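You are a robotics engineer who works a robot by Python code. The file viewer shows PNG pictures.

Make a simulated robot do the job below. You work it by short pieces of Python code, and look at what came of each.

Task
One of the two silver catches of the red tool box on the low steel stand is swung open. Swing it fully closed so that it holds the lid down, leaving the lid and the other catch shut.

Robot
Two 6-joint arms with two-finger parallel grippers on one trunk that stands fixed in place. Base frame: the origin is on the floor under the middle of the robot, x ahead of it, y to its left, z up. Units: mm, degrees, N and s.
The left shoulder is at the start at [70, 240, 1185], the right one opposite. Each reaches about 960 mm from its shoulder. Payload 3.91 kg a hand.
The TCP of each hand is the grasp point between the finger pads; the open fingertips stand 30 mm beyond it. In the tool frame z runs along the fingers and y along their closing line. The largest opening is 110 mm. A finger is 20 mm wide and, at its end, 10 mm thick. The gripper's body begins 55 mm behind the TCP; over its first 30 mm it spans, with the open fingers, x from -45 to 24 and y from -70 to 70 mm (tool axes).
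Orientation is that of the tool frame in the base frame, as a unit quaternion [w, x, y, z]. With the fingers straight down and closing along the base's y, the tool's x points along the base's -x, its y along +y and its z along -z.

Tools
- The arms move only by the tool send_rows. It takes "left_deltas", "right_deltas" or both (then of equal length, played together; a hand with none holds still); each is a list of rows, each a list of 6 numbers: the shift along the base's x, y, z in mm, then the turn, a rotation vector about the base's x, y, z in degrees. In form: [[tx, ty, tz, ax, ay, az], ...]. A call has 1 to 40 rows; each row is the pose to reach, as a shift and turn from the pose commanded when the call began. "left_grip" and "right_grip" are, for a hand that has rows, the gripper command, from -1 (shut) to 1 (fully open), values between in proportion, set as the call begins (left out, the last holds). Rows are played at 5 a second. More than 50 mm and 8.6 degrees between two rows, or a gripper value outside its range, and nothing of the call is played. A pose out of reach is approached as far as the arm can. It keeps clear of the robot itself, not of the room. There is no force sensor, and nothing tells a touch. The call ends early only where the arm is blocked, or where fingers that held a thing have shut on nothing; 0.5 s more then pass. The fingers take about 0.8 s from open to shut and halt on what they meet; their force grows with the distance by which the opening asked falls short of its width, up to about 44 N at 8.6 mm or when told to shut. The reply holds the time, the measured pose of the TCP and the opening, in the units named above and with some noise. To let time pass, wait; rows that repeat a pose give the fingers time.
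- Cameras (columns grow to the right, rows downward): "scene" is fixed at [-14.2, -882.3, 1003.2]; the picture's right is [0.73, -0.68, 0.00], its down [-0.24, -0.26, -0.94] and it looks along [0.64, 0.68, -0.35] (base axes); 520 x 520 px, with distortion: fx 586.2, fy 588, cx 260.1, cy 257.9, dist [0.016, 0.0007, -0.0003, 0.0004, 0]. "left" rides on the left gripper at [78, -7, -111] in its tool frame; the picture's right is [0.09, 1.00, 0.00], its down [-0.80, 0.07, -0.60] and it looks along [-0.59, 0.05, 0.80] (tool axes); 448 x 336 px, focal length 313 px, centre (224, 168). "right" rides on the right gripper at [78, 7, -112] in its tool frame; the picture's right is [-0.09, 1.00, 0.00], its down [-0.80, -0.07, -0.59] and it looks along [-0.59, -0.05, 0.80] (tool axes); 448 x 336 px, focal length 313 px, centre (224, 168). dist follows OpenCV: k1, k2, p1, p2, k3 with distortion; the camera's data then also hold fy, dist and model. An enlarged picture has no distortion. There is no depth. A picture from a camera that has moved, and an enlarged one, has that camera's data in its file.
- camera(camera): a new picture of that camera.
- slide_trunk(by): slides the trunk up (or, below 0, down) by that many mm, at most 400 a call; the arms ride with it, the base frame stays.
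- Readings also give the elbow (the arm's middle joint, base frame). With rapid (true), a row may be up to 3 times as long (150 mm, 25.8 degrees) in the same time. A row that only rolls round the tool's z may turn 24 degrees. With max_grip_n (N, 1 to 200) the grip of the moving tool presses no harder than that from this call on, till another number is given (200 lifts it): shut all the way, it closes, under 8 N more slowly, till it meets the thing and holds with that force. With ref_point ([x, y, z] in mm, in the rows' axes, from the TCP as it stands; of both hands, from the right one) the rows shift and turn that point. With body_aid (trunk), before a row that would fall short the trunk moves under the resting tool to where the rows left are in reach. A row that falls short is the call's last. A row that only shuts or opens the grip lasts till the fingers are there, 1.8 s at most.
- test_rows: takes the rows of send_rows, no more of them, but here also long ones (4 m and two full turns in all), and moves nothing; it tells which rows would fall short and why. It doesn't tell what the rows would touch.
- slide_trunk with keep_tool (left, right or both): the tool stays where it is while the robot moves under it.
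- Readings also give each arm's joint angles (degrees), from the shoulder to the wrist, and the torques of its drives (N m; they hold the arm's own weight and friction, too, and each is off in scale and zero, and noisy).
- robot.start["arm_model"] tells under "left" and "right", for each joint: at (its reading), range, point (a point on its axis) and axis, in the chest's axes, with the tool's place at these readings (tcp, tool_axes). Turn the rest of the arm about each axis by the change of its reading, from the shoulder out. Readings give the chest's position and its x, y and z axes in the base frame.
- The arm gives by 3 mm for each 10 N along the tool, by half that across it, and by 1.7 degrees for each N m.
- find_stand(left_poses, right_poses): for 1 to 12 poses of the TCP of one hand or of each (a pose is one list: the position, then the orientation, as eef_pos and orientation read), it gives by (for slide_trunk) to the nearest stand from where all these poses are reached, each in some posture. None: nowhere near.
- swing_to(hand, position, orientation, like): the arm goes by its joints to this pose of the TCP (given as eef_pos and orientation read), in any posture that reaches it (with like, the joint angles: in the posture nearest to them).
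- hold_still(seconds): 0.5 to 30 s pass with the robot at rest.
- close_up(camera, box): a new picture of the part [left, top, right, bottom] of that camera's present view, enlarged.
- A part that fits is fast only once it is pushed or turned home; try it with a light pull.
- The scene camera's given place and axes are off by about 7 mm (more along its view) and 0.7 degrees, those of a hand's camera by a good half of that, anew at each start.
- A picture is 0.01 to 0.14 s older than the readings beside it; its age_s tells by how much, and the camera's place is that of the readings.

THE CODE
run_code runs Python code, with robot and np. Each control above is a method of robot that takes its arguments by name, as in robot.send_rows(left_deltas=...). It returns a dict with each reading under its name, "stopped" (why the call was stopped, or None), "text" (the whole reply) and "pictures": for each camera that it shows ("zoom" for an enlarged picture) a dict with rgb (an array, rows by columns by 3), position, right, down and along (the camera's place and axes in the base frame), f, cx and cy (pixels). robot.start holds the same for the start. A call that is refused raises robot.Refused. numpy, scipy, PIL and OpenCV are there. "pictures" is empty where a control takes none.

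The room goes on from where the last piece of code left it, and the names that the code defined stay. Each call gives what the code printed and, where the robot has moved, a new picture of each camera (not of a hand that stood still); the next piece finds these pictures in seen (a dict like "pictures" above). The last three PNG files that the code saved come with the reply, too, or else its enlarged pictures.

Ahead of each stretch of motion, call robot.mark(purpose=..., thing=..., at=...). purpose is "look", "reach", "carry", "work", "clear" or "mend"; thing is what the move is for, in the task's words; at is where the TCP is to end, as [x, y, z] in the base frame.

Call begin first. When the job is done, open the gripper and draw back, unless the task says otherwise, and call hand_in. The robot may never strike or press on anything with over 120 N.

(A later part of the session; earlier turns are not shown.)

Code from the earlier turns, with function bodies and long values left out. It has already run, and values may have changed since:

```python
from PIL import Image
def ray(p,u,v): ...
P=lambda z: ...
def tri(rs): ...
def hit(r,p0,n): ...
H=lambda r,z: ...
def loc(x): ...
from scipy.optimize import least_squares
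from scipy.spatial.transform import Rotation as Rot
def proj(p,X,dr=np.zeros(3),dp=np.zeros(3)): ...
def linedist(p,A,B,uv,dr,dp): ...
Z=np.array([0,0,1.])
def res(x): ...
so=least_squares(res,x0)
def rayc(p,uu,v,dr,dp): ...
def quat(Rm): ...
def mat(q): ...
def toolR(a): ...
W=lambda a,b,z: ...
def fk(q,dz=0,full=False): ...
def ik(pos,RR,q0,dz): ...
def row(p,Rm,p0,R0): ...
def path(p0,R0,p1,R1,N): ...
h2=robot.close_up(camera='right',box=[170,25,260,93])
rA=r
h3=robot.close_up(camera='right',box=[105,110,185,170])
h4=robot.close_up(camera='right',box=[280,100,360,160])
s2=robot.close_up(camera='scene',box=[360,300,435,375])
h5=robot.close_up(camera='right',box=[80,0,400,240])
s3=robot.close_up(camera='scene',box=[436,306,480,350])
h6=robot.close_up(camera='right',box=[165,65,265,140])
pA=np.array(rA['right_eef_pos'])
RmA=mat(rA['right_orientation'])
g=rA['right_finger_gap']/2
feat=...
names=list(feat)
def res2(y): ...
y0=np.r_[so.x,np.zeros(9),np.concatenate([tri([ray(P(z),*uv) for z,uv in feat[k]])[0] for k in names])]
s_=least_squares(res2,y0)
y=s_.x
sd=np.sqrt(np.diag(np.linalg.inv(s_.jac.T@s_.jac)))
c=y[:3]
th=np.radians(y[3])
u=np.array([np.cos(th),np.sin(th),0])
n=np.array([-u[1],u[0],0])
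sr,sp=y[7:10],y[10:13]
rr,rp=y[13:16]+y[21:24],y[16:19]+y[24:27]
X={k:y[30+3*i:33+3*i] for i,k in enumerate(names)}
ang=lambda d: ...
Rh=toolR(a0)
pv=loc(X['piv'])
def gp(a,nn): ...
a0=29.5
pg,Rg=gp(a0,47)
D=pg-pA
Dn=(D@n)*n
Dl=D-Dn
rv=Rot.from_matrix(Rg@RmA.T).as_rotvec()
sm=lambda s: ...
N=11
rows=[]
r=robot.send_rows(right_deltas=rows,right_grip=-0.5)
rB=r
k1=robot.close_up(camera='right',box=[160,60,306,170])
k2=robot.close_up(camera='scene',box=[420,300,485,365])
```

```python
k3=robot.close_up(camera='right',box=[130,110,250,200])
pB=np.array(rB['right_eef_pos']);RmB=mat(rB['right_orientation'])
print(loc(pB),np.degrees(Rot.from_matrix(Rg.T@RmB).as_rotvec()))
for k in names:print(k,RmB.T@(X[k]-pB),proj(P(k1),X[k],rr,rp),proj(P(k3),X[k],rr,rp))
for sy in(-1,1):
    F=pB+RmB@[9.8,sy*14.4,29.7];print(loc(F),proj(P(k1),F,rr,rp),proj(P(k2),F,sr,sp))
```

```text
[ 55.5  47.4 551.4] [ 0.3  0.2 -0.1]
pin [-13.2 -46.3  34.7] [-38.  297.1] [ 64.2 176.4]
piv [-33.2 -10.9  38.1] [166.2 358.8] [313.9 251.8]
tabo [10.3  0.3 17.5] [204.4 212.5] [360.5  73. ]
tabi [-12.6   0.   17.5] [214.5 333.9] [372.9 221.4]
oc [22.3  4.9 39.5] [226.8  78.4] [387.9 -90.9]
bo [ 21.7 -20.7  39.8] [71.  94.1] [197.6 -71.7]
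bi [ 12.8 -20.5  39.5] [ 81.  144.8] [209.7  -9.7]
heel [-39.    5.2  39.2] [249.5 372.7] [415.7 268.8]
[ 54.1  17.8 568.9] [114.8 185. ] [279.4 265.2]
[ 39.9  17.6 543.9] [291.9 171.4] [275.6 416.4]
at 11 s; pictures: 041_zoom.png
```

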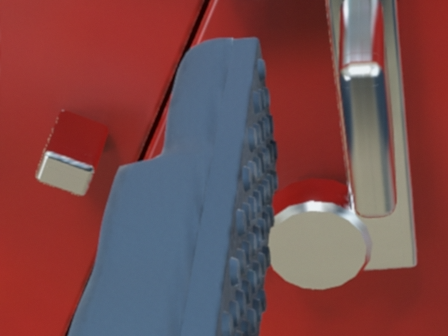

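```python
robot.mark(purpose='reach',thing='open silver catch of the red tool box',at=[float(v) for v in pB])
r=robot.send_rows(right_deltas=[[0,0,0,0,0,0]],right_grip=-1,max_grip_n=16)
print(r['right_finger_gap'],r['right_eef_pos'],r['right_joint torques'],r['stopped'])
if 1.5<r['right_finger_gap']<8:
    ref=Rg@[-32.7,-11.2,0]
    N=12;rows=[]
    for i in range(1,N+1):
        a=60.8*sm(i/N);Ri=Rot.from_rotvec(np.radians(a)*n)
        rows.append([float(v) for v in np.r_[ref-Ri.apply(ref),a*n]])
    robot.mark(purpose='work',thing='open silver catch of the red tool box',at=[float(v) for v in pB+rows[-1][:3]])
    r=robot.send_rows(right_deltas=rows);print(r['text']);rC=r
    m1=robot.close_up(camera='right',box=[160,60,306,170])
    m2=robot.close_up(camera='scene',box=[420,290,485,355])
```

```text
5.9 [734.0, -467.6, 550.8] [12.85, 3.03, -2.68, 7.57, -1.07, -0.1, 0.25] None
t: 15.9
left_eef_pos: [473.5, 241.1, 463.6]
left_orientation: [-0.002, 0.0, 1.0, 0.001]
left_finger_gap: 110.0
left_joint angles: [6.3, 0.0, 0.0, 107.3, -0.1, -113.6, 0.0]
left_joint torques: [12.04, 0.65, -0.6, 8.97, 0.13, 0.04, -0.12]
left_elbow: [134.2, 240.9, 530.5]
right_eef_pos: [751.8, -454.4, 577.8]
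right_orientation: [0.316, 0.633, -0.313, 0.634]
right_finger_gap: 5.9
right_joint angles: [27.6, 6.1, 0.0, 65.0, -82.7, -50.4, -93.2]
right_joint torques: [13.28, 3.55, -2.5, 6.83, -1.14, -0.26, -0.04]
right_elbow: [276.5, -284.2, 581.2]
right joints allow a turn about the tool's z of: [260.0, -80.0]
trunk travel left (down, up): [-430.0, 510.0]
chest position: [2.2, 0.0, 934.3]
chest axes: [[1.0, 0.0, -0.0027], [0.0, 1.0, 0.0], [0.0027, 0.0, 1.0]]
at 16 s; pictures: scene, right, 044_zoom.png, 045_zoom.png
```

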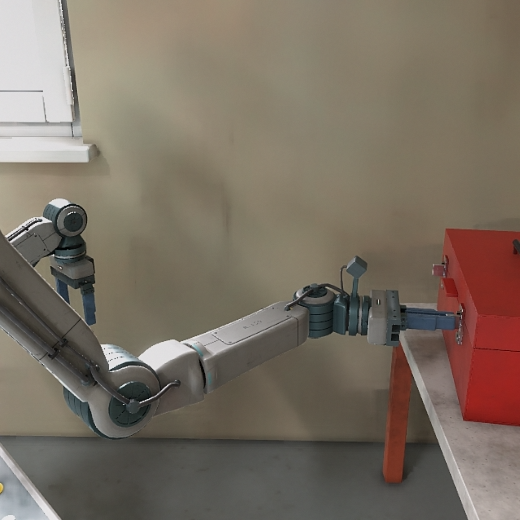

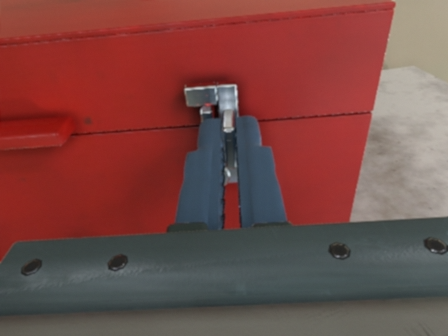

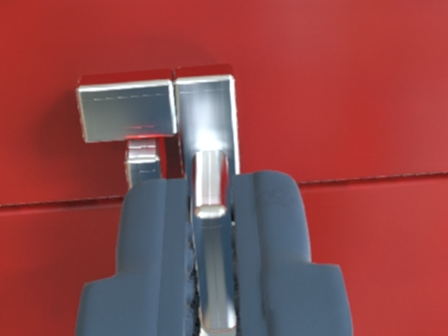

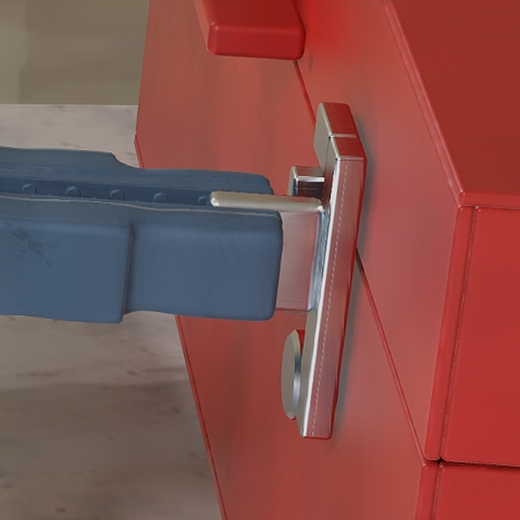

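```python
from PIL import ImageDraw
f1=robot.close_up(camera='scene',box=[425,248,469,292])
f2=robot.close_up(camera='scene',box=[436,300,484,348])
A_=hit(rayc(P(m1),78,88,rr,rp),c+8*n,n);B_=hit(rayc(P(m1),233,76,rr,rp),c+8*n,n)
S1=hit(rayc(P(m1),0,208,rr,rp),c,n);S2=hit(rayc(P(m1),447,174,rr,rp),c,n)
print(loc(A_),loc(B_),ang(B_-A_),ang(S2-S1),loc(S1),loc(S2))
out=[(55.3,16.1),(55.3,-9.5),(46,-9.5),(46,6.5),(-5.8,6.5),(-5.8,16.1),(55.3,16.1)]
ims=[]
for z,uu in((f1,y[4]-pv[0]),(f2,pv[0])):
    im=Image.fromarray(P(z)['rgb']).resize((780,780));d=ImageDraw.Draw(im)
    for a,col in((90,'lime'),(95,'cyan')):
        for xx,yy,nn in [(a_,b_,8) for a_,b_ in out]+[(44,13.7,30),(20,13.7,30)]:
            p=proj(P(z),W(uu,nn,pv[2])+toolR(a)@[xx,yy,0],sr,sp)*1.5;d.ellipse([p[0]-2,p[1]-2,p[0]+2,p[1]+2],fill=col)
    for nn,zz in((9.2,544.7),(12.8,585.3)):
        p=proj(P(z),W(uu,nn,zz),sr,sp)*1.5;d.ellipse([p[0]-2,p[1]-2,p[0]+2,p[1]+2],fill='yellow')
    ims.append(np.array(im))
Image.fromarray(np.hstack(ims)).save('cmp.png')
```

```text
[ 98.3   8.  602.5] [ 73.1   8.  602.5] 0.0071635844035961745 0.3716499152144714 [117.8  -0.  577.4] [ 35.8   0.  577.9]
at 16 s; pictures: cmp.png
```

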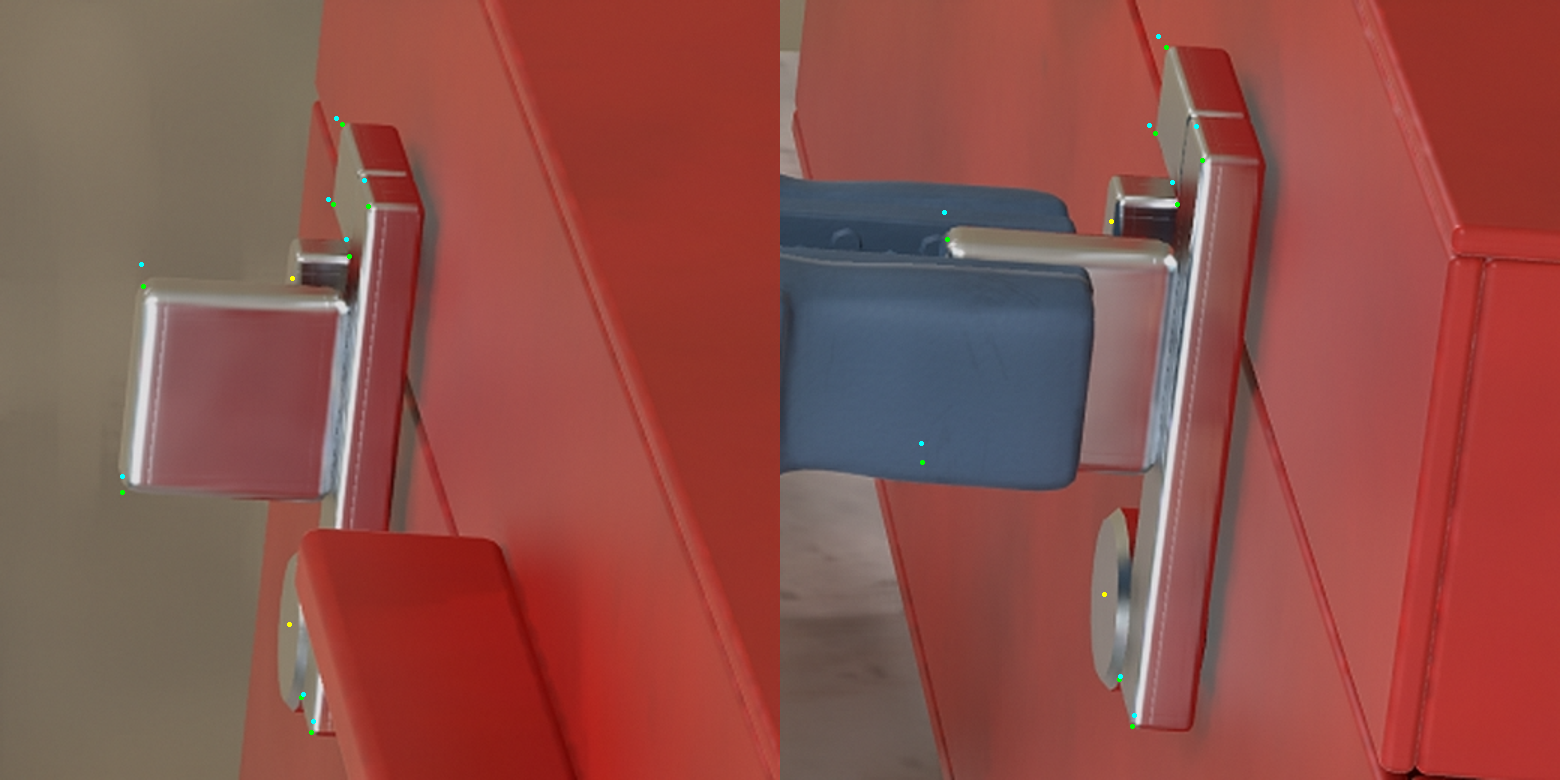

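```python
pC=np.array(rC['right_eef_pos'])
robot.mark(purpose='clear',thing='silver catch of the red tool box',at=[float(v) for v in pC+120*n])
r=robot.send_rows(right_deltas=[[0,0,0,0,0,0]],right_grip=-0.5);print(r['right_finger_gap'])
if r['right_finger_gap']>15:
    r=robot.send_rows(right_deltas=[[float(v) for v in np.r_[120*n*sm(i/8),0,0,0]] for i in range(1,9)],right_grip=1);print(r['text'])
e1=robot.close_up(camera='right',box=[160,20,306,130])
e2=robot.close_up(camera='scene',box=[400,215,520,375])
e3=robot.close_up(camera='scene',box=[436,300,484,348])
```

```text
27.9
t: 18.9
left_eef_pos: [473.6, 241.0, 463.6]
left_orientation: [-0.002, 0.0, 1.0, 0.001]
left_finger_gap: 110.0
left_joint angles: [6.3, 0.0, 0.0, 107.3, -0.1, -113.5, 0.0]
left_joint torques: [11.95, 0.77, -0.34, 9.25, 0.16, 0.06, -0.07]
left_elbow: [134.2, 240.9, 530.5]
right_eef_pos: [680.3, -357.7, 578.6]
right_orientation: [0.316, 0.634, -0.314, 0.633]
right_finger_gap: 109.9
right_joint angles: [16.5, -4.0, 0.0, 81.8, -87.9, -53.9, -100.4]
right_joint torques: [10.52, -1.39, -2.61, 7.69, -1.45, 0.05, 0.12]
right_elbow: [207.5, -209.5, 547.7]
right joints allow a turn about the tool's z of: [270.0, -70.0]
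trunk travel left (down, up): [-430.0, 510.0]
chest position: [2.0, 0.1, 934.3]
chest axes: [[1.0, 0.0, -0.0025], [0.0, 1.0, -0.0001], [0.0025, 0.0001, 1.0]]
at 19 s; pictures: scene, right, 051_zoom.png, 052_zoom.png, 053_zoom.png
```

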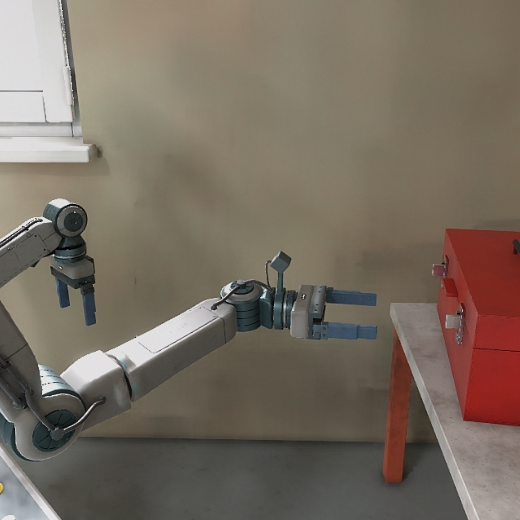

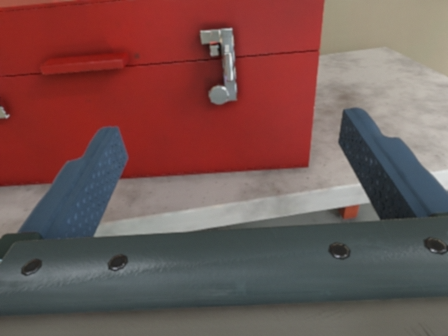

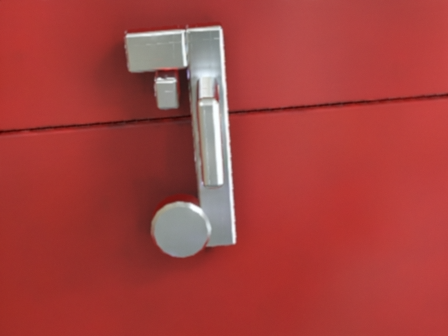

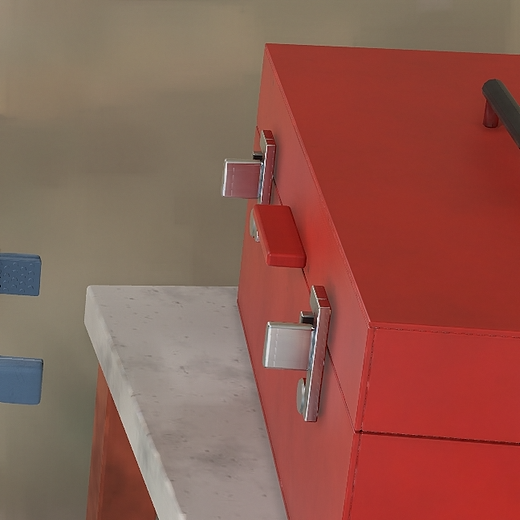

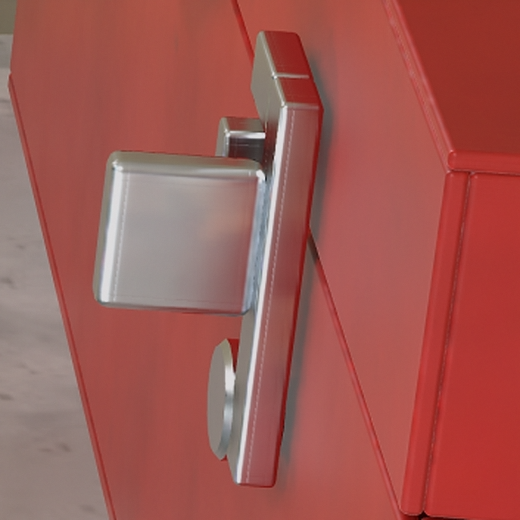

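Request:
hand_in()

```text
Handed in.
```

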